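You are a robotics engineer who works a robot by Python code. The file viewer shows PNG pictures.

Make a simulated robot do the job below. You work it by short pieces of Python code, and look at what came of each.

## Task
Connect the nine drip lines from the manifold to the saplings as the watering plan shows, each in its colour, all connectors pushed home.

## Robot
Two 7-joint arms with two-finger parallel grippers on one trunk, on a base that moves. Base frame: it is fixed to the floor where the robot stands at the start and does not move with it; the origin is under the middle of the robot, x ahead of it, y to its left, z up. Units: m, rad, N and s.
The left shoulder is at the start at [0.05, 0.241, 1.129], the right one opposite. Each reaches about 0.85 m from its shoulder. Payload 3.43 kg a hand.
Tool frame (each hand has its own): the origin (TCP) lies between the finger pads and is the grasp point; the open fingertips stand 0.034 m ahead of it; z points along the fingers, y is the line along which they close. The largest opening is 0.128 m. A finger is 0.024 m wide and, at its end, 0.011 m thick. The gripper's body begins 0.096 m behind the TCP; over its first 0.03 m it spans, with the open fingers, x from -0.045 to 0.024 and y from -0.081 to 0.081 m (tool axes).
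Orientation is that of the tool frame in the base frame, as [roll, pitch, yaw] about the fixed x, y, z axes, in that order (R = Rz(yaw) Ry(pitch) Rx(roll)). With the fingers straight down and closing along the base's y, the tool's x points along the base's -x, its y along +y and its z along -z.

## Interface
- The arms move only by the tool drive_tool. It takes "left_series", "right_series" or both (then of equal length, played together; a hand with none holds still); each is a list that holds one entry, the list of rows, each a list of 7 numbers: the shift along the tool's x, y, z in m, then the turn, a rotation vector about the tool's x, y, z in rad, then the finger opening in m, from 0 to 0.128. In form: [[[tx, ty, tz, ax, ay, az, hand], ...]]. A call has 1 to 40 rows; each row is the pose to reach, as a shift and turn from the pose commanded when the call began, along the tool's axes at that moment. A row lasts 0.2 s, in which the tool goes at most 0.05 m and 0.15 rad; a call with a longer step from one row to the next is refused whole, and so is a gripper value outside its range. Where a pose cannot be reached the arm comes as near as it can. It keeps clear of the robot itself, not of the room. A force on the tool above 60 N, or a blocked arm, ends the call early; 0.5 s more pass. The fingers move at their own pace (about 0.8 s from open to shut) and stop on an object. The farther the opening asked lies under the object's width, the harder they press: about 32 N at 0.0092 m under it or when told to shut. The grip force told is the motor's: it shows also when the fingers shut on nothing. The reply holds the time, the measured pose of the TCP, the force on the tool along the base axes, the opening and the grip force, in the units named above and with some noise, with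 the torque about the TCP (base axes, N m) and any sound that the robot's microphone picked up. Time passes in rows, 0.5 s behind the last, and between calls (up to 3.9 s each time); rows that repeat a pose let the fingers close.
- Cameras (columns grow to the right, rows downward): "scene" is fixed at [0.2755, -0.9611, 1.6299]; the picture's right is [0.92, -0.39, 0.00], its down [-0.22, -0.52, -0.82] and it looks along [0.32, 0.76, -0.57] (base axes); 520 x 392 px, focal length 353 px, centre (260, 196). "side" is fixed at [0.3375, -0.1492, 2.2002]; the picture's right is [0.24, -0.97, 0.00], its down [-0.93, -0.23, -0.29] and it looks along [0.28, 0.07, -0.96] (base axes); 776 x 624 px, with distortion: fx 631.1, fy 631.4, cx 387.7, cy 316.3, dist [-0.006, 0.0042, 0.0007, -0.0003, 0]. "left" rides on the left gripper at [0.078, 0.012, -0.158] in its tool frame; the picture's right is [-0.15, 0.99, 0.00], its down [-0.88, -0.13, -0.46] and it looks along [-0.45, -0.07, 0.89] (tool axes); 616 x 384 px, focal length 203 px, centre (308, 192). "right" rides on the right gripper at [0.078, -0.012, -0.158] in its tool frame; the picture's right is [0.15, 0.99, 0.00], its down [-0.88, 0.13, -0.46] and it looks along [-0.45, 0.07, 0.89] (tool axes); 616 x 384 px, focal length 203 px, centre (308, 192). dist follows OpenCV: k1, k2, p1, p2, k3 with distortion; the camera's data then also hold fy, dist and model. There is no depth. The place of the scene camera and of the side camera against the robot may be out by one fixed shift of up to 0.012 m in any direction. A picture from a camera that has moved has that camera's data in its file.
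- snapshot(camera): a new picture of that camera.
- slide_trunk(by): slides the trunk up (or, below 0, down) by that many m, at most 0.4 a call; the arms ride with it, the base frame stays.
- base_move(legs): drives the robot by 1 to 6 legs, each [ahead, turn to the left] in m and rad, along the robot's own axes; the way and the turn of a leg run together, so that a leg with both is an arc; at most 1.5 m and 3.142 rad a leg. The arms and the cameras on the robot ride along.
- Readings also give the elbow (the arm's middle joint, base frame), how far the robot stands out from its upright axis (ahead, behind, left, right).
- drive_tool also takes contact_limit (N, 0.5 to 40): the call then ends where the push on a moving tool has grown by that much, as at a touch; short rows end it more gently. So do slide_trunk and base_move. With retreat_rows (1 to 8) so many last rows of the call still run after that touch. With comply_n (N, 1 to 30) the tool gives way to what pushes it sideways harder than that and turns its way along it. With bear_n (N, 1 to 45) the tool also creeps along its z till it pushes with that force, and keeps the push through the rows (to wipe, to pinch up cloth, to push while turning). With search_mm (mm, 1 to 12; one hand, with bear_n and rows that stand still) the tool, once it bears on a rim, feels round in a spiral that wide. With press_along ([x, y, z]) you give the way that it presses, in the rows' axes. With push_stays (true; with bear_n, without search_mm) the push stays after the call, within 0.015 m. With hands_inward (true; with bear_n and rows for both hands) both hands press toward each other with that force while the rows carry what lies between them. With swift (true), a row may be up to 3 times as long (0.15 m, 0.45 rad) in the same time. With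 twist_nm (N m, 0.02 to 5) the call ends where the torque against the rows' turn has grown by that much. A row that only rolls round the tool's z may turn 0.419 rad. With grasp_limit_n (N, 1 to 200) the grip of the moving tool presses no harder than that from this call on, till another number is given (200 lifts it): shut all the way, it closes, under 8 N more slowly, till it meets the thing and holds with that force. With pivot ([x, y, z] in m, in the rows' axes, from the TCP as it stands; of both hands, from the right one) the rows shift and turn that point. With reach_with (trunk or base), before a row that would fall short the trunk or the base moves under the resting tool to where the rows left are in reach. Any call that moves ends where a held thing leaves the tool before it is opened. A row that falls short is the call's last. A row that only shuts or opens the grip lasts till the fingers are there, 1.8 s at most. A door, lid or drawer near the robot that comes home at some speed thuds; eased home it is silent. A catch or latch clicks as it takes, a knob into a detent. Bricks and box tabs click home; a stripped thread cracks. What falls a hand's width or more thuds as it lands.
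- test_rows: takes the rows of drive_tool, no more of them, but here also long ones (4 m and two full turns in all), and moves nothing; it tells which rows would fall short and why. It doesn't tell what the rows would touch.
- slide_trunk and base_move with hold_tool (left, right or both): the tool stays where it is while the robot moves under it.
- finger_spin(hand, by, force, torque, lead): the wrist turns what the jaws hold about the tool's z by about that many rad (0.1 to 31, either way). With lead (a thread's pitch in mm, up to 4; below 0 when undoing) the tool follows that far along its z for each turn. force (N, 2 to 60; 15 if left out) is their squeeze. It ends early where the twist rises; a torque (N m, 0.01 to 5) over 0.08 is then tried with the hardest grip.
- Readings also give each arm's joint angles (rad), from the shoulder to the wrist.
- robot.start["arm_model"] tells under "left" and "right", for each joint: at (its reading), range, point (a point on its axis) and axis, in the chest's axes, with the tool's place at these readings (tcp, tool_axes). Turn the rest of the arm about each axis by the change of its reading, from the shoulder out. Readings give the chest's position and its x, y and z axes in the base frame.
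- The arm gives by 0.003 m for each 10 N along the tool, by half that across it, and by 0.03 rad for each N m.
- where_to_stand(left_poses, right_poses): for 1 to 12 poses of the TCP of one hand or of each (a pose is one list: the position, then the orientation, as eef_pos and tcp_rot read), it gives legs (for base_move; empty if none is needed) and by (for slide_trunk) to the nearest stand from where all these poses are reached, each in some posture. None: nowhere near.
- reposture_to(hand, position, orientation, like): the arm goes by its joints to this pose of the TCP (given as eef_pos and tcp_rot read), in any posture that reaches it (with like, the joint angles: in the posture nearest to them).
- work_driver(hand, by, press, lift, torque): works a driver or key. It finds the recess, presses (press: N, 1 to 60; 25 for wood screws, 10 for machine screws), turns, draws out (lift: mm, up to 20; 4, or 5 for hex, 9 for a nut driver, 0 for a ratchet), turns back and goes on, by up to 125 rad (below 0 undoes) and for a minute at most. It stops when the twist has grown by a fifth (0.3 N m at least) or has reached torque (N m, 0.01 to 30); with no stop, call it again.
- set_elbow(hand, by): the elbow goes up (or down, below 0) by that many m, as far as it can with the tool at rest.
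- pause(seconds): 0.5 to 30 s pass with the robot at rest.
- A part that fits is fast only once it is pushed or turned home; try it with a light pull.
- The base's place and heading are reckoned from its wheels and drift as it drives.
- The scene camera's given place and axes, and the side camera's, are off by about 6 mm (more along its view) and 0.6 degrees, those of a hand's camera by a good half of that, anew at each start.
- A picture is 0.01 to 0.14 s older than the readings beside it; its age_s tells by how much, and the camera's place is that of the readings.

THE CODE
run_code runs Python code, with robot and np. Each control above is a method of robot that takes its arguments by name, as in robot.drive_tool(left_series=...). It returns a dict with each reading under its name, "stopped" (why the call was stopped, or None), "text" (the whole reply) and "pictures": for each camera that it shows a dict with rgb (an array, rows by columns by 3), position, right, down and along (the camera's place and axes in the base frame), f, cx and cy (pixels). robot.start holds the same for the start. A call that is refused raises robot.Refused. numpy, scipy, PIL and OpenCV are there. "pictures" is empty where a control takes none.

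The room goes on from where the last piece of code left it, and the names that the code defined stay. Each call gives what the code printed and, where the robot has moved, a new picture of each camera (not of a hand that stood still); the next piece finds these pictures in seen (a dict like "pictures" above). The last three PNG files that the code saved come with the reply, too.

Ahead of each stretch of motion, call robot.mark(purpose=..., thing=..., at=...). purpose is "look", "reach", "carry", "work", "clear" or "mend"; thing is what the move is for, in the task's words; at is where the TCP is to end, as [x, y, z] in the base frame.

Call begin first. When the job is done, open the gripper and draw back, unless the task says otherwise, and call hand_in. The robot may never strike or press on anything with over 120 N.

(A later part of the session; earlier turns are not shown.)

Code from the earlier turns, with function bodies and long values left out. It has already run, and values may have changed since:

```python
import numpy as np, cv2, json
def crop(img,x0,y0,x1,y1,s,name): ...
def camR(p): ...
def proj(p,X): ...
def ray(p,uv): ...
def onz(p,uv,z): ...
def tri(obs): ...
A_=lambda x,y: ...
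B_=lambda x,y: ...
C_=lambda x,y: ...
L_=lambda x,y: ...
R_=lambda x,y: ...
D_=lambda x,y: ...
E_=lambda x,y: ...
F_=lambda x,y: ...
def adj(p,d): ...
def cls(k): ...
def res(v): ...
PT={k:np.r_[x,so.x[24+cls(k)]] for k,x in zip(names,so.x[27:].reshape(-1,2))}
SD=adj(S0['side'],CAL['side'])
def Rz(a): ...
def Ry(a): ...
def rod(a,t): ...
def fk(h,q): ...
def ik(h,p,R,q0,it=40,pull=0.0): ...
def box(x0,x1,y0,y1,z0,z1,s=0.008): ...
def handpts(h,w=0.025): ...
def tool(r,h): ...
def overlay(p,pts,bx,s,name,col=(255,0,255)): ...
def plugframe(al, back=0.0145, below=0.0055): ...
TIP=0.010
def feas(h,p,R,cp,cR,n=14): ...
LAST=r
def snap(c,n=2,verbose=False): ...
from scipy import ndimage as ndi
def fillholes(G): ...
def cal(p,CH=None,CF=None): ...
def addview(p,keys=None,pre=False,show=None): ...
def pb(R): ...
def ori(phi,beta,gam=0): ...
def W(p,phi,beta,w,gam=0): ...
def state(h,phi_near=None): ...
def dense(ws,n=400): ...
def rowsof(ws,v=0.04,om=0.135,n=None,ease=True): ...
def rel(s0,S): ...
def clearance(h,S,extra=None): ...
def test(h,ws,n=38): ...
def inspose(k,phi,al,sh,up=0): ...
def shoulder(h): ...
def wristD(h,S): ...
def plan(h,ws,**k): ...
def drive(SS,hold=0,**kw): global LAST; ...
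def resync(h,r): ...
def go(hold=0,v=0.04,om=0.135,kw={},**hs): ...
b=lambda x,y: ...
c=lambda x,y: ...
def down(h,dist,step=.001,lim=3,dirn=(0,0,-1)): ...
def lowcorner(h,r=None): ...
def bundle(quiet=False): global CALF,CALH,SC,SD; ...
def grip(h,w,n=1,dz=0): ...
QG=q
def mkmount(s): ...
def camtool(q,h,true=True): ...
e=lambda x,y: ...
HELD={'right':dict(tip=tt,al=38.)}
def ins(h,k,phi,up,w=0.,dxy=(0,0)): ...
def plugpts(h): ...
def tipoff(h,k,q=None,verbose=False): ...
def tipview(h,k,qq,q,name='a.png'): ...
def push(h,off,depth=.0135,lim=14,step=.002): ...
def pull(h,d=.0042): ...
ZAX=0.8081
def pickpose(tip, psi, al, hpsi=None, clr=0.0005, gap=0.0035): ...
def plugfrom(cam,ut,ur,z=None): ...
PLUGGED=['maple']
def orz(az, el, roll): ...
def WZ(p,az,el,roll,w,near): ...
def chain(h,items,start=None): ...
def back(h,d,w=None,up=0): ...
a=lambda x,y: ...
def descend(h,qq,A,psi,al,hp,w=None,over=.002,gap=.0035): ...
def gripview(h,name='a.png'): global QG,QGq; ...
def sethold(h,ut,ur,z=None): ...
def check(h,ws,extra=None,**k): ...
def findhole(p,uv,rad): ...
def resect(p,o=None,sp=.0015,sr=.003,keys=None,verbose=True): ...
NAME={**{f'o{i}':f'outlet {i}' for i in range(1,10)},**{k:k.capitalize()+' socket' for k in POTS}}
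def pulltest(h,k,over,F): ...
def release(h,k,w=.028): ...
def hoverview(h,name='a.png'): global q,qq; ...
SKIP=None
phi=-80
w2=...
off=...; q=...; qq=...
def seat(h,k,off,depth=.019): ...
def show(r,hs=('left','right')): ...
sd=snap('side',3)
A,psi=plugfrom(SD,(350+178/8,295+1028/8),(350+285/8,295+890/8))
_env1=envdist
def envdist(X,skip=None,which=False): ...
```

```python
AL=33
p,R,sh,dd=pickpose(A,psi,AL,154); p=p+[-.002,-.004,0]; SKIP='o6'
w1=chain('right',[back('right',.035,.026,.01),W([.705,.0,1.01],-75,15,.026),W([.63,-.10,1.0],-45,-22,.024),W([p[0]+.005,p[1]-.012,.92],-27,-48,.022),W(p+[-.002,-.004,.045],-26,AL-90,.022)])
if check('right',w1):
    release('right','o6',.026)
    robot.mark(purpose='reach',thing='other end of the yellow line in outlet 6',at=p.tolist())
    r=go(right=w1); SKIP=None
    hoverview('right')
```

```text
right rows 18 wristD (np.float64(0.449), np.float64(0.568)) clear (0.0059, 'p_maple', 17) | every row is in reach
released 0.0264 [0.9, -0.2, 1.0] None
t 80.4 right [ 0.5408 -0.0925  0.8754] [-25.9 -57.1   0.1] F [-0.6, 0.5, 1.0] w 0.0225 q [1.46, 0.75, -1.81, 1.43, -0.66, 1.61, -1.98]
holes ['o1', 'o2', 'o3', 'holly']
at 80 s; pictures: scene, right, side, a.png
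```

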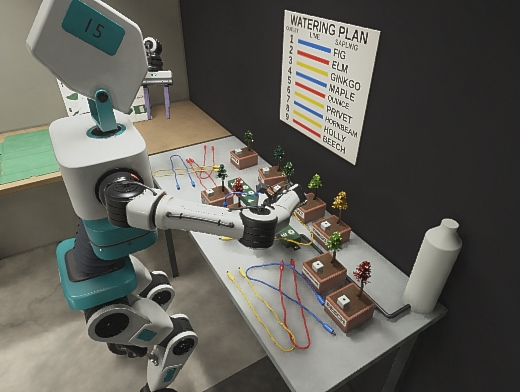

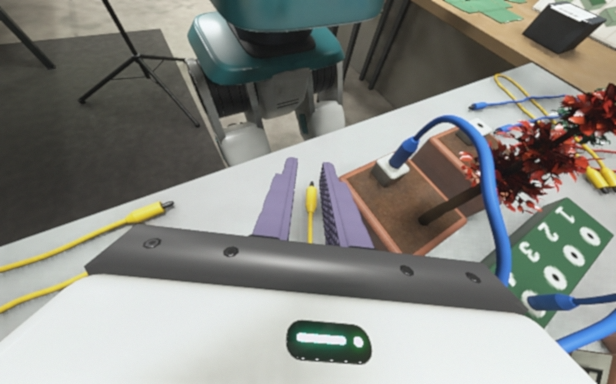

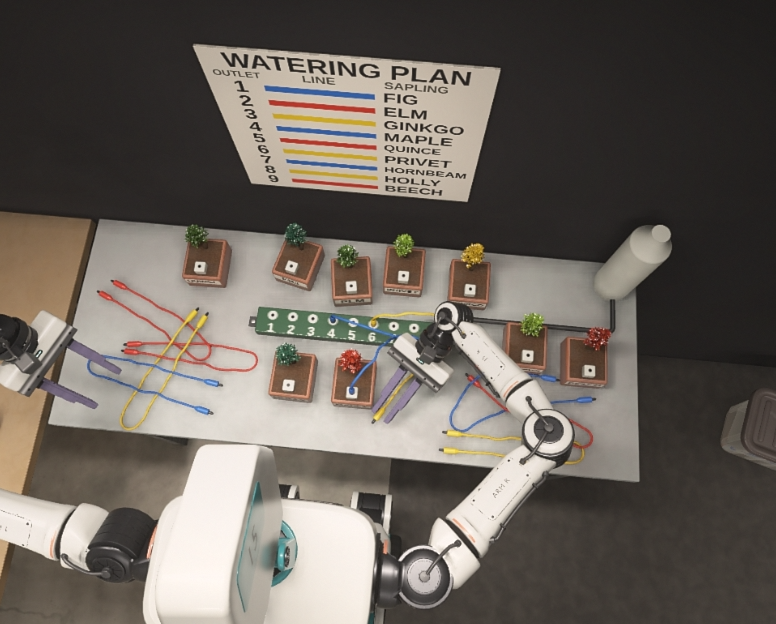

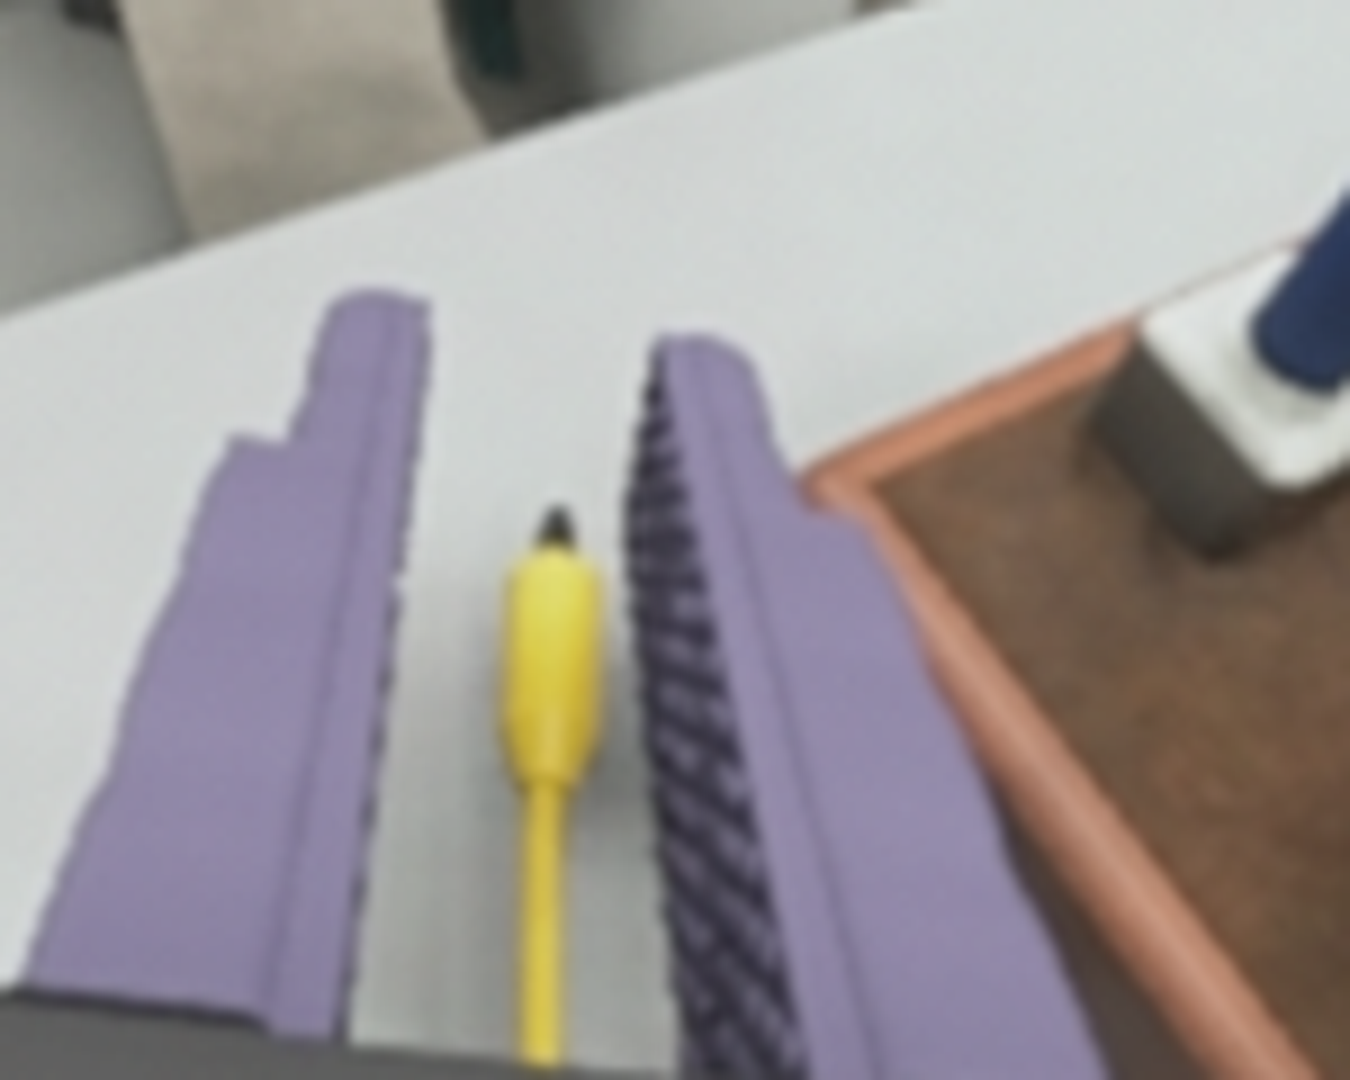

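```python
A,psi=plugfrom(qq,a(557,508),a(545,788))
cn=onz(qq,a(800,485),.860); d_=np.array([np.cos(np.radians(psi)),np.sin(np.radians(psi)),0]); n_=np.array([d_[1],-d_[0],0])
print('corner along,lateral',(cn-A)@d_,(cn-A)@n_)
lat=(cn-A)@n_
if lat>.0185:
    sft=max(0,.011+.011+.0015-lat); sft=min(sft,.003)
    if descend('right',qq,A-n_*sft,psi,33,psi,w=.022):
        r=grip('right',0.); gripview('right')
```

```text
plug [ 0.5018 -0.0637  0.8076] 155.5 len 0.043
corner along,lateral -0.027763427753284557 0.019860902695367687
target [ 0.5447 -0.0866  0.8296] shift [  3.2   6.  -44.2] clear (0.0001, 'p_maple', 0)
t 81.9 right [ 0.5431 -0.0893  0.8567] [-24.9 -57.1   0. ] F [-0.2, -0.5, 0.1] w 0.0225 q [1.43, 0.71, -1.81, 1.38, -0.69, 1.62, -2.02]
  STOP stopped in row 5 (right hand): the force on the tool changed by as much as was asked; the 
EARLY CONTACT
at 82 s; pictures: scene, right, side
```

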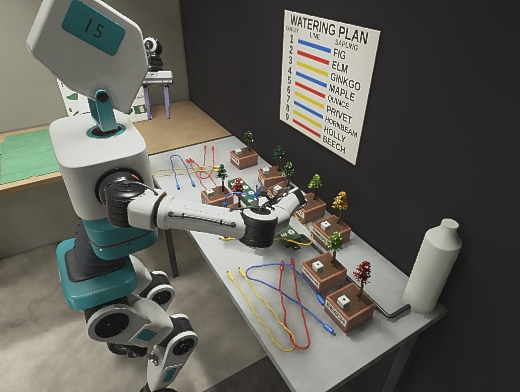

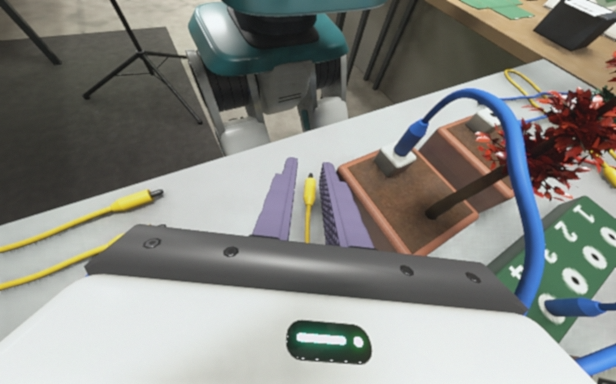

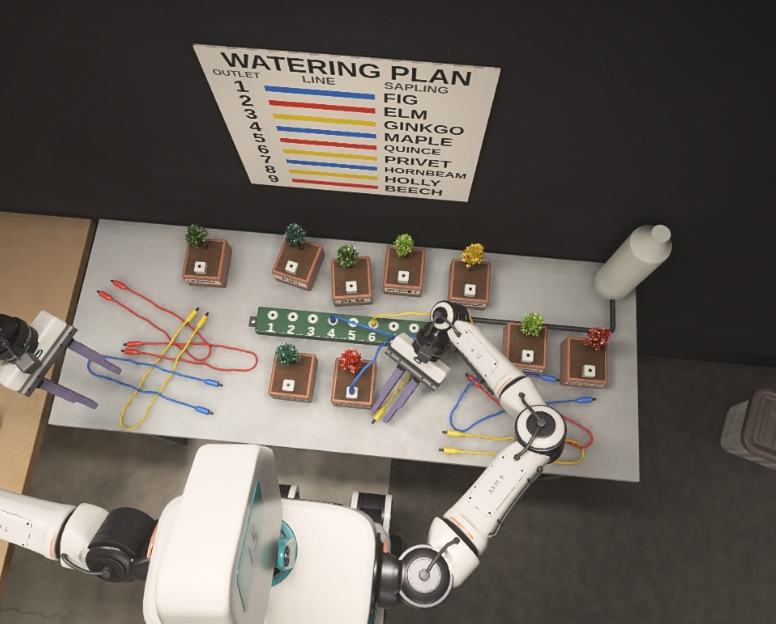

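```python
hoverview('right'); pt,Rt=camtool(qq,'right'); print(pt,(pt-A)@n_,(pt-A)@d_, LAST['right_ft_torque'],LAST['right_contact_force'])
sd=snap('side',3); crop(sd['rgb'],350,325,450,430,11,'b.png')
```

```text
holes ['o2', 'o3']
[ 0.5439 -0.0889  0.8571] -0.005405008949713794 -0.04881431640953071 [-0.03, -0.01, 0.0] [-0.2, -0.5, 0.1]
at 82 s; pictures: a.png, b.png
```

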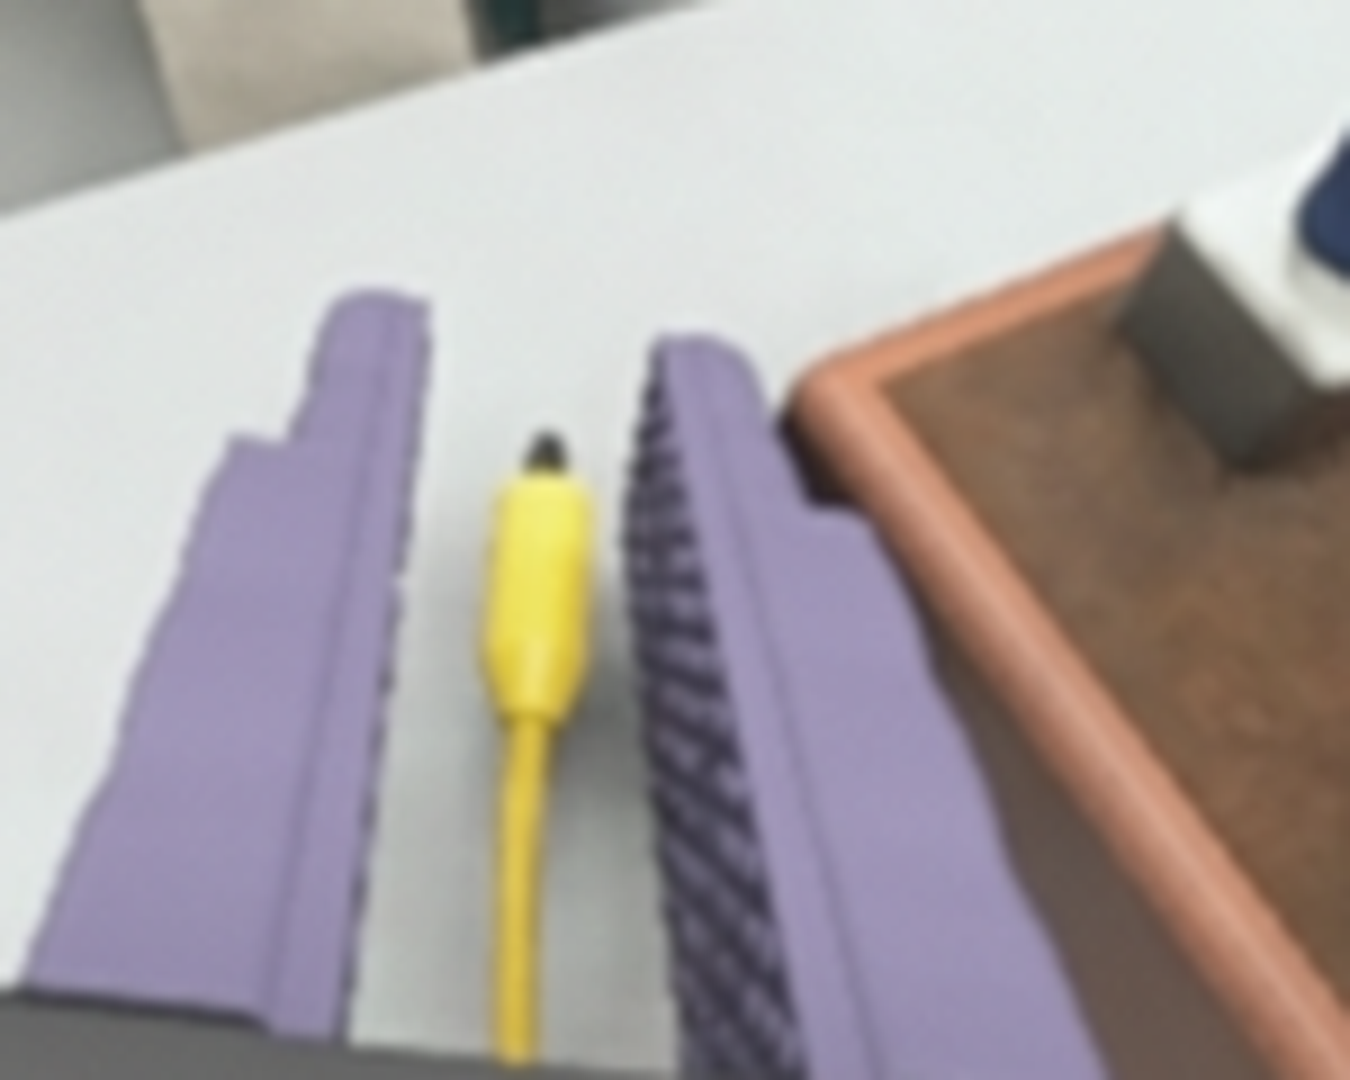

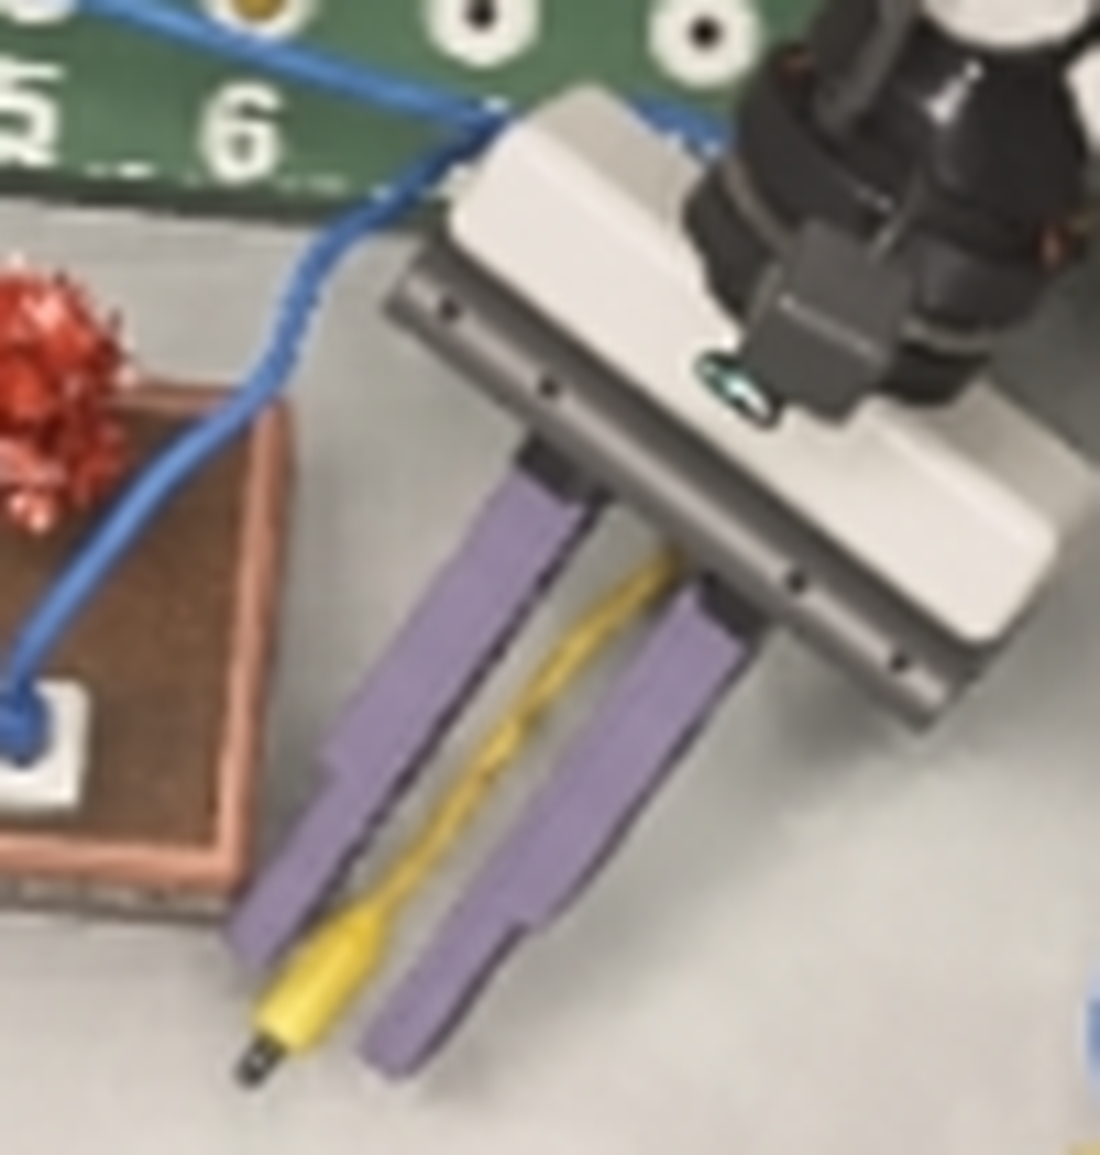

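```python
A,psi=plugfrom(qq,a(547,433),a(528,718))
if descend('right',qq,A-n_*.0062,psi,33,155.5,w=.0225):
    r=grip('right',0.); gripview('right')
```

```text
plug [ 0.5015 -0.0642  0.8076] 155.9 len 0.0423
target [ 0.5432 -0.0898  0.8296] shift [ -0.8  -0.9 -27.5] clear (0.0032, 'p_maple', 0)
t 82.8 right [ 0.5441 -0.088   0.856 ] [-24.8 -57.1  -0. ] F [-0.8, -1.2, -1.4] w 0.0223 q [1.43, 0.71, -1.8, 1.38, -0.69, 1.62, -2.02]
  STOP stopped in row 2 (right hand): the force on the tool changed by as much as was asked; the 
EARLY CONTACT
at 83 s; pictures: scene, side
```

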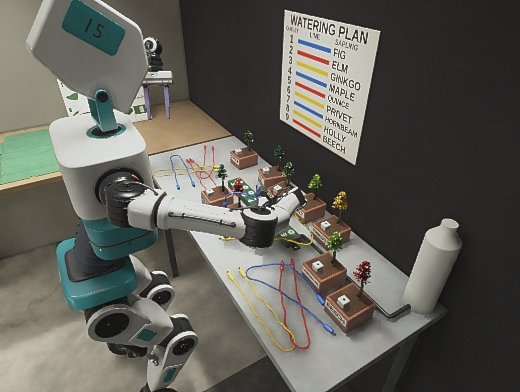

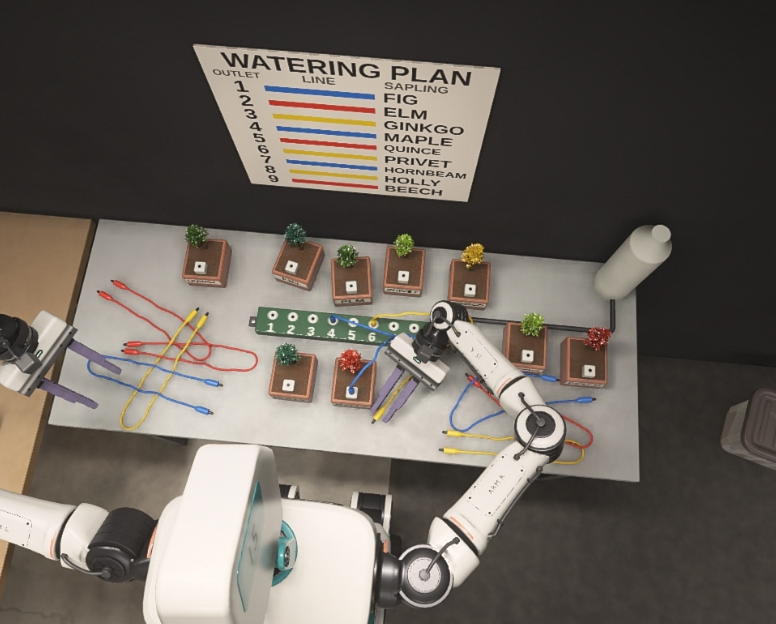

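```python
robot.mark(purpose='mend',thing='yellow plug lying against the Maple pot',at=[.539,-.098,.831])
p,R,sh,dd=pickpose(A,psi,33,155.5); s=state('right')
def at(back_,lat_,z): return W(p-d_*back_+n_*lat_+[0,0,z],-24.5,-57,.0225)
z0=s[2]-p[2]
S=np.array([at(.006,-.0065,z0+.001),at(.014,-.006,z0-.002),at(.021,-.005,z0-.008),at(.021,-.004,.012),at(.021,-.004,.007),at(.021,-.004,.003),at(.021,-.007,.0015),at(.021,-.013,.0015),at(.020,-.019,.0015),at(.014,-.019,.0015),at(.007,-.017,.0015),at(.001,-.016,.0015)])
r=drive({'right':S},contact_limit=4); show(r,['right'])
hoverview('right')
```

```text
t 86.2 right [ 0.5407 -0.0983  0.8322] [-24.2 -56.8   0.1] F [0.2, -0.6, -0.1] w 0.0225 q [1.37, 0.71, -1.8, 1.36, -0.73, 1.62, -2.07]
holes ['o5', 'holly']
at 86 s; pictures: scene, right, side, a.png
```

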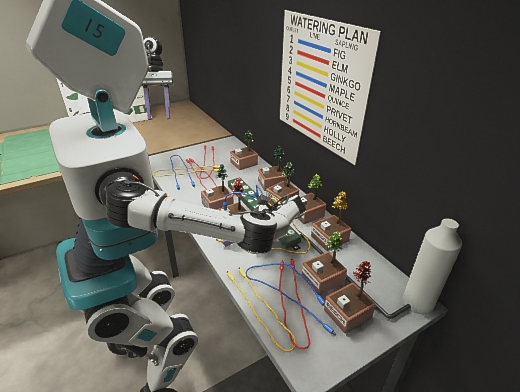

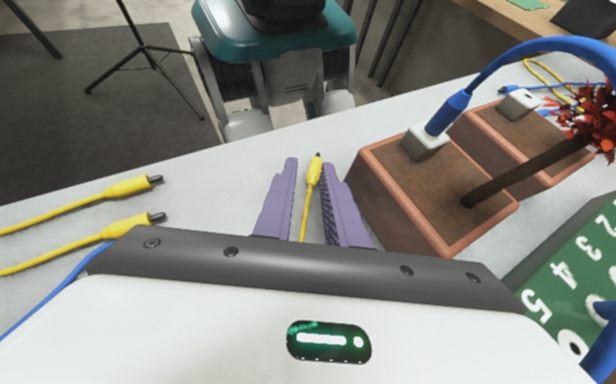

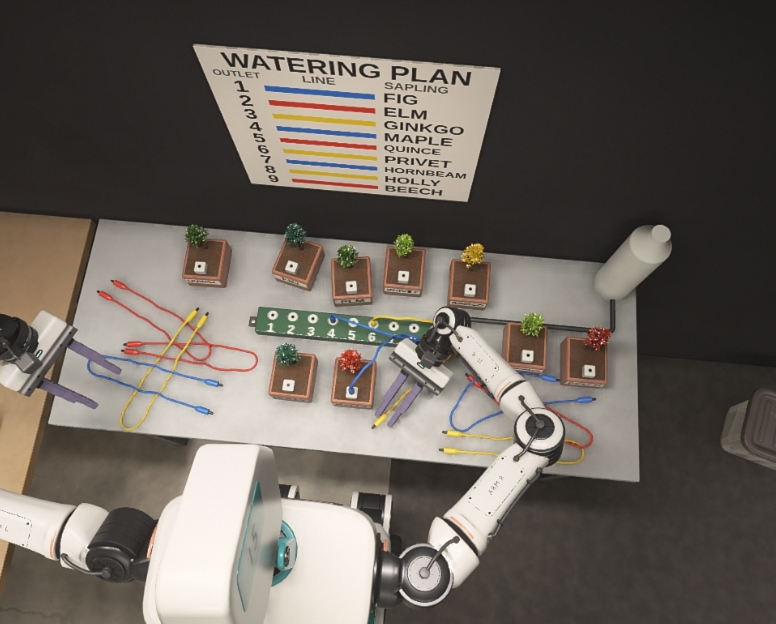

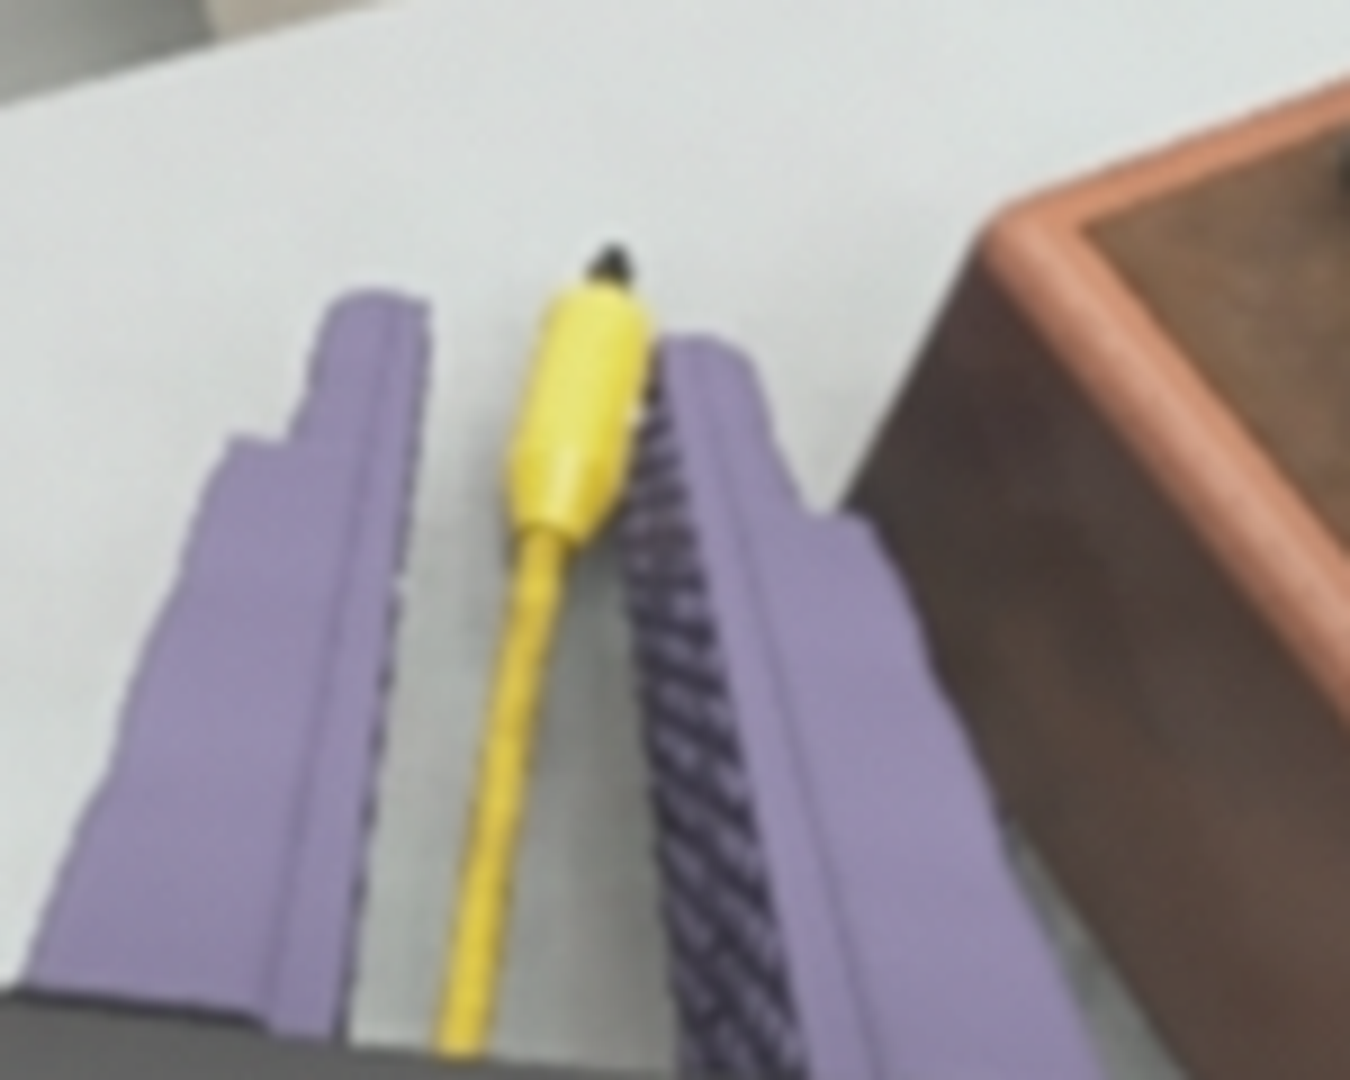

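```python
A2,psi2=plugfrom(qq,a(615,246),a(545,535))
p,R,sh,dd=pickpose(A2,psi2,33,153); pt,Rt=camtool(qq,'right'); s=state('right'); dl=p-pt; print(dl@d_,dl@n_,dl[2],(p-A)@n_)
t=W(s[:3]+dl,-27,-57,.0225)
S=np.array([np.r_[s[:3]+n_*(dl@n_)*.9+d_*(dl@d_)*.15,-25.5,-57,0,.0225],np.r_[s[:3]+n_*(dl@n_)+d_*(dl@d_)*.6,-26.5,-57,0,.0225],t+[0,0,.0015,0,0,0,0],t+[0,0,.0004,0,0,0,0],t+[0,0,-.0007,0,0,0,0],t+[0,0,-.0018,0,0,0,0]])
robot.mark(purpose='reach',thing='other end of the yellow line in outlet 6',at=p.tolist())
r=drive({'right':S},contact_limit=3); show(r,['right'])
HELD['right']=dict(tip=sh+dd*TIP,al=33)
hoverview('right')
```

```text
plug [ 0.4898 -0.0661  0.8076] 148.3 len 0.0439
0.011651950554220665 0.00412356816177598 -0.0025664713803784656 -0.010943446777771227
t 87.9 right [ 0.5312 -0.0885  0.8281] [-26.7 -57.    0.1] F [0.7, -0.6, 2.3] w 0.0226 q [1.36, 0.74, -1.79, 1.42, -0.73, 1.55, -2.02]
holes ['o5', 'holly']
at 88 s; pictures: scene, right, side, a.png
```

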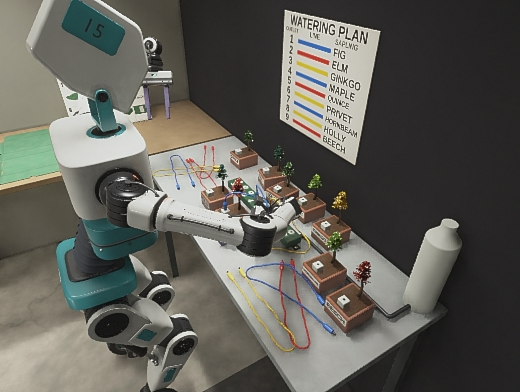

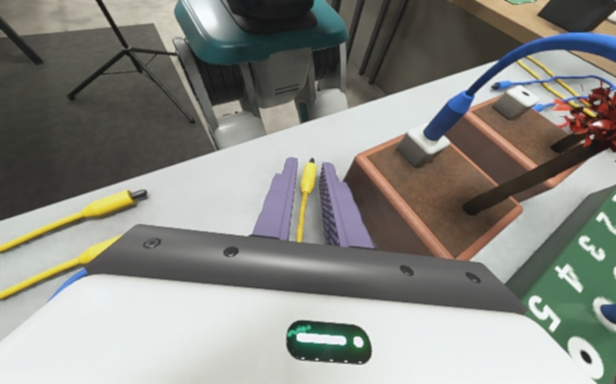

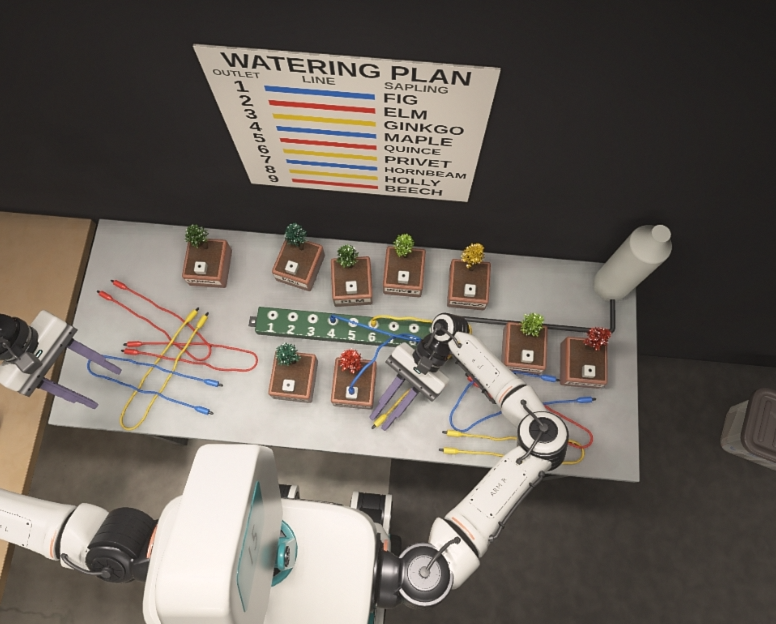

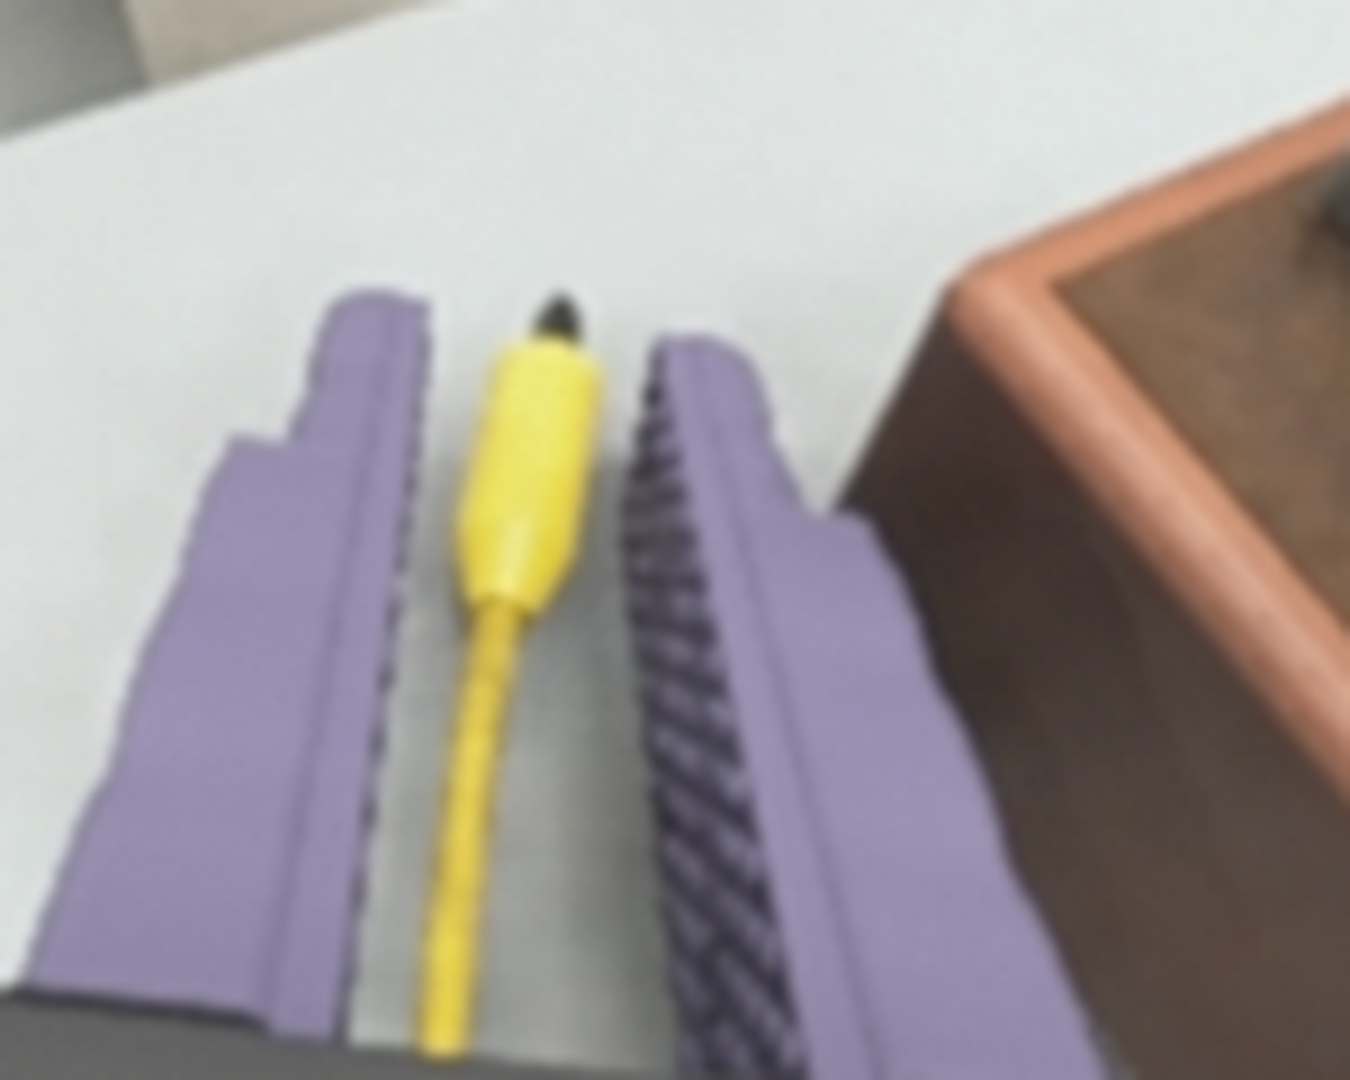

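```python
def autohold(h,z=None):
    z=z or ZAX; pt,Rt=camtool(QGq,h); u0=proj(QGq,pt+Rt@HELD[h]['tip'])[0]; s=8
    x0,y0=int(u0[0])-4,int(u0[1])-9; G=cv2.resize(QG['rgb'][y0:y0+17,x0:x0+9].astype(np.float32).max(2),None,fx=s,fy=s,interpolation=cv2.INTER_CUBIC)
    bg=np.median(G[:2*s]); m=G<(bg+G.min())/2; lab,n=ndi.label(m); i=lab[np.unravel_index(np.argmin(G[:,2*s:-2*s]),G[:,2*s:-2*s].shape)[0],np.unravel_index(np.argmin(G[:,2*s:-2*s]),G[:,2*s:-2*s].shape)[1]+2*s]
    ys,xs=np.nonzero(lab==i); top=ys.min(); u=np.array([x0+(xs[ys<top+2*s].mean()+.5)/s,y0+top/s+.35])
    tw=onz(QGq,u,z-.0005); tt=Rt.T@(tw-pt); al=90+pb(Rt)[1]; a_=np.radians(al); dd=np.array([np.sin(a_),0,np.cos(a_)])
    gap=(tt-np.array([.012,0,.034]))@dd-TIP
    print('tip',tt,'planned',HELD[h]['tip'],'al',round(al,1),'gap',round(gap,4))
    ok=np.linalg.norm(tt-HELD[h]['tip'])<.0045 and gap>.001 and .0105<LAST[h+'_gripper_width']<.0125
    if ok: HELD[h]=dict(tip=tt,al=al)
    return ok
def take(h):
    r=grip(h,0.); gripview(h,'g.png'); return autohold(h)
def carry(h,k,ws,phi,what,v=.035,up=.006,via=(0,0)):
    ws=chain(h,list(ws)+[ins(h,k,phi,.045,dxy=via),ins(h,k,phi,up)])
    if check(h,ws,extra=plugpts(h)) and check(h,ws+chain(h,[ins(h,k,phi,-.018)],ws[-1])):
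        robot.mark(purpose='carry',thing=what+' to '+NAME[k],at=ins(h,k,phi,-.01)[:3].tolist())
        global off,qq,q
        r=go(**{h:ws},v=v); off,qq,q=tipoff(h,k); tipview(h,k,qq,q); return True
if take('right'):
    s=state('right')
    carry('right','privet',[W(s[:3]+[.004,-.01,.04],-27,-54,0),W([.58,-.15,.96],-30,-35,0),W([.68,-.18,1.03],-33,-5,0),W([.775,-.11,1.035],-35,24,0)],-35,'yellow drip line',via=(-.012,-.006))
```

```text
t 88.7 right [ 0.5313 -0.0888  0.8281] [-26.8 -57.    0. ] F [-0.07, -0.37, 2.93] w 0.0117 q [1.36, 0.74, -1.79, 1.41, -0.73, 1.55, -2.02]
C1 [ 0.512  -0.0803  0.8002] [-26.8 -57.   -0. ] ['o5', 'holly']
tip [ 0.0083 -0.0009  0.0516] planned [0.0084 0.     0.0524] al 33.0 gap 0.0027
right rows 17 wristD (np.float64(0.447), np.float64(0.518)) clear (0.006, 's_privet', 16) | every row is in reach
right rows 18 wristD (np.float64(0.446), np.float64(0.518)) clear (-0.0009, 's_privet', 17) | every row is in reach
t 92.9 right [ 0.8113 -0.0401  0.9359] [-35.1  32.8   0.4] F [-0.4, 0.2, -0.1] w 0.0117 q [1.82, 0.21, -1.96, 1.25, -1.8, 1.45, -1.33]
tip - hole [0.5 1.8 8.1] holes seen ['o7', 'o8', 'o9', 'elm', 'hornbeam'] lean [-35.1  32.9   0.4]
at 93 s; pictures: scene, right, side, g.png, a.png
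```

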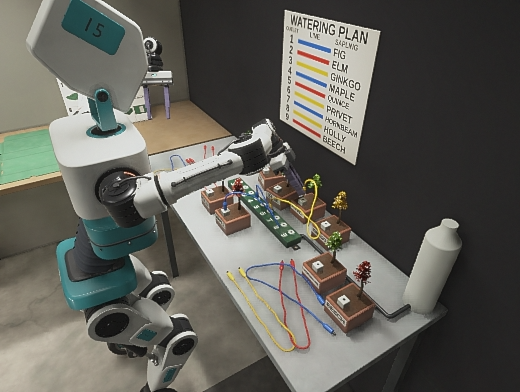

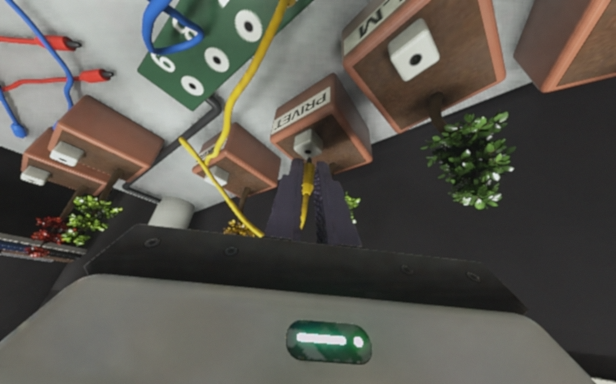

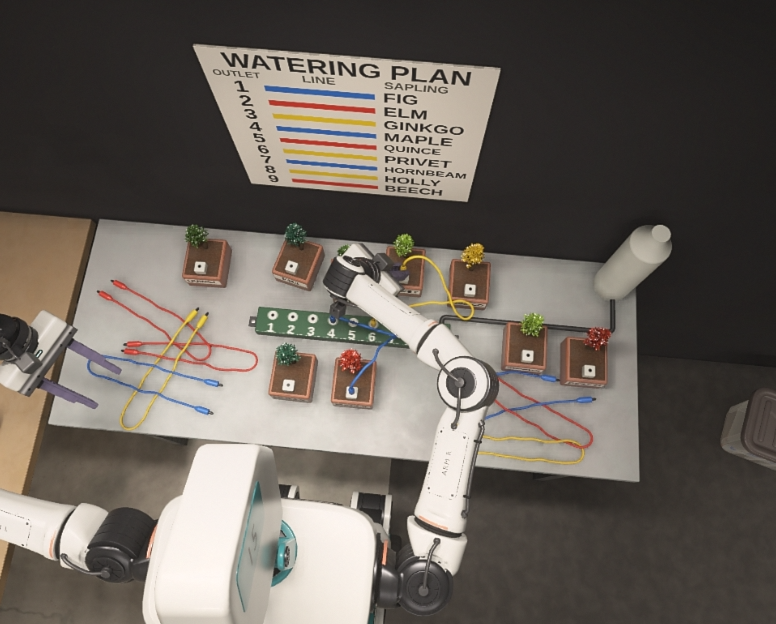

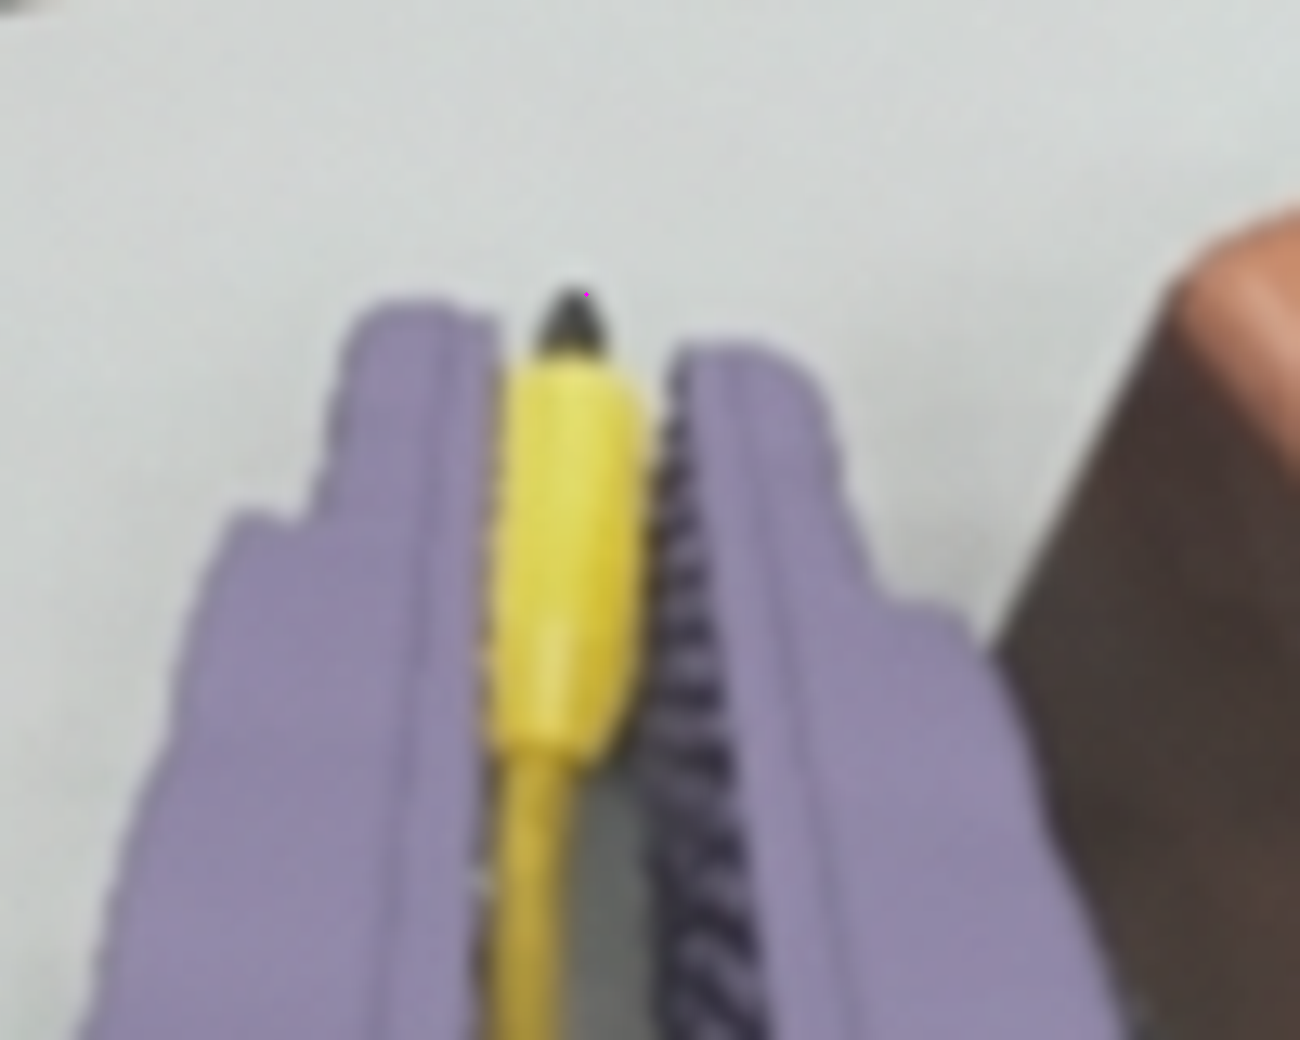

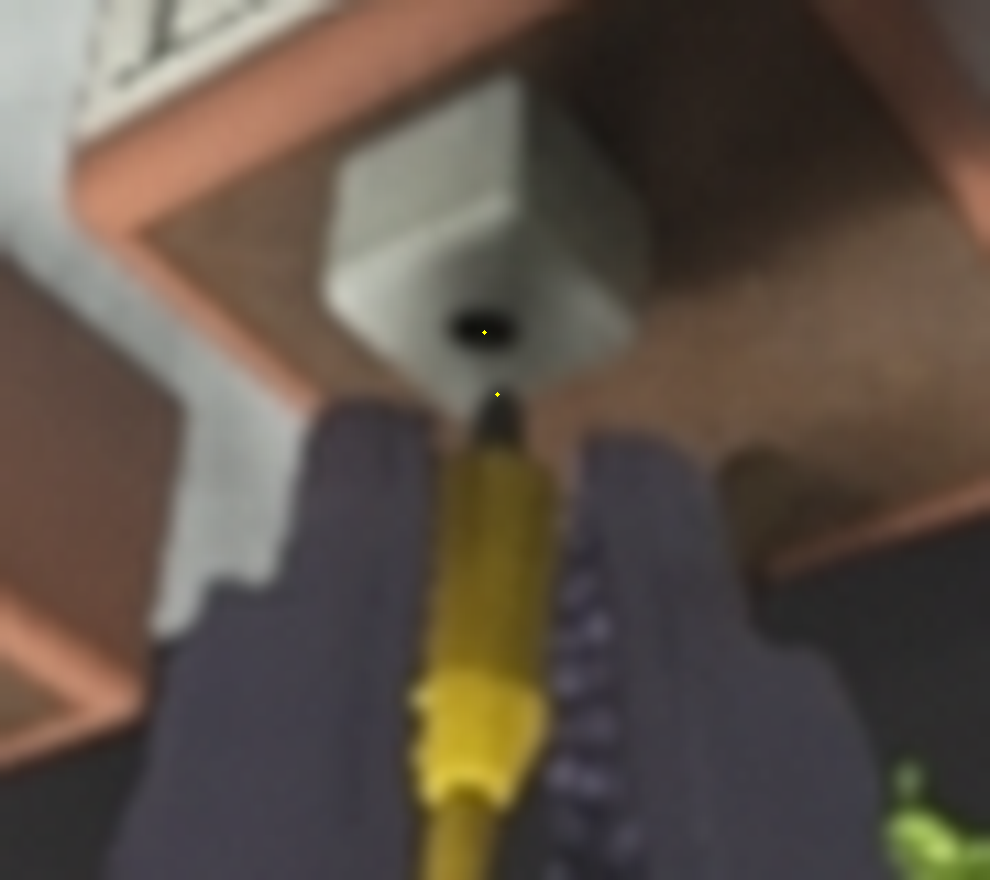

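```python
seat('right','privet',off)
sd=snap('side',3); crop(sd['rgb'],440,350,620,475,7,'a.png'); sc=snap('scene',3); crop(sc['rgb'],220,250,360,360,9,'b.png')
```

```text
t 96.0 right [ 0.808  -0.0413  0.917 ] [-35.3  33.5   0.5] F [-2.6, -0.5, 11.2] w 0.0117 q [1.78, 0.21, -1.98, 1.26, -1.83, 1.42, -1.3]
   {'heard': 'snap'}
tip - hole [ -0.5  -0.2 -11.6] holes seen ['o7', 'o8', 'o9', 'elm', 'hornbeam'] lean [-35.2  33.4   0.4]
t 96.9 right [ 0.8082 -0.0414  0.9172] [-35.2  33.1   0.4] F [0.38, -0.24, -0.37] w 0.0117 q [1.79, 0.21, -1.97, 1.26, -1.83, 1.42, -1.3]
tip - hole [ -0.6  -0.2 -11.4] holes seen ['o7', 'o8', 'o9', 'elm', 'hornbeam'] lean [-35.   33.2   0.3]
heard snap holds False
at 97 s; pictures: scene, right, side, a.png, b.png
```

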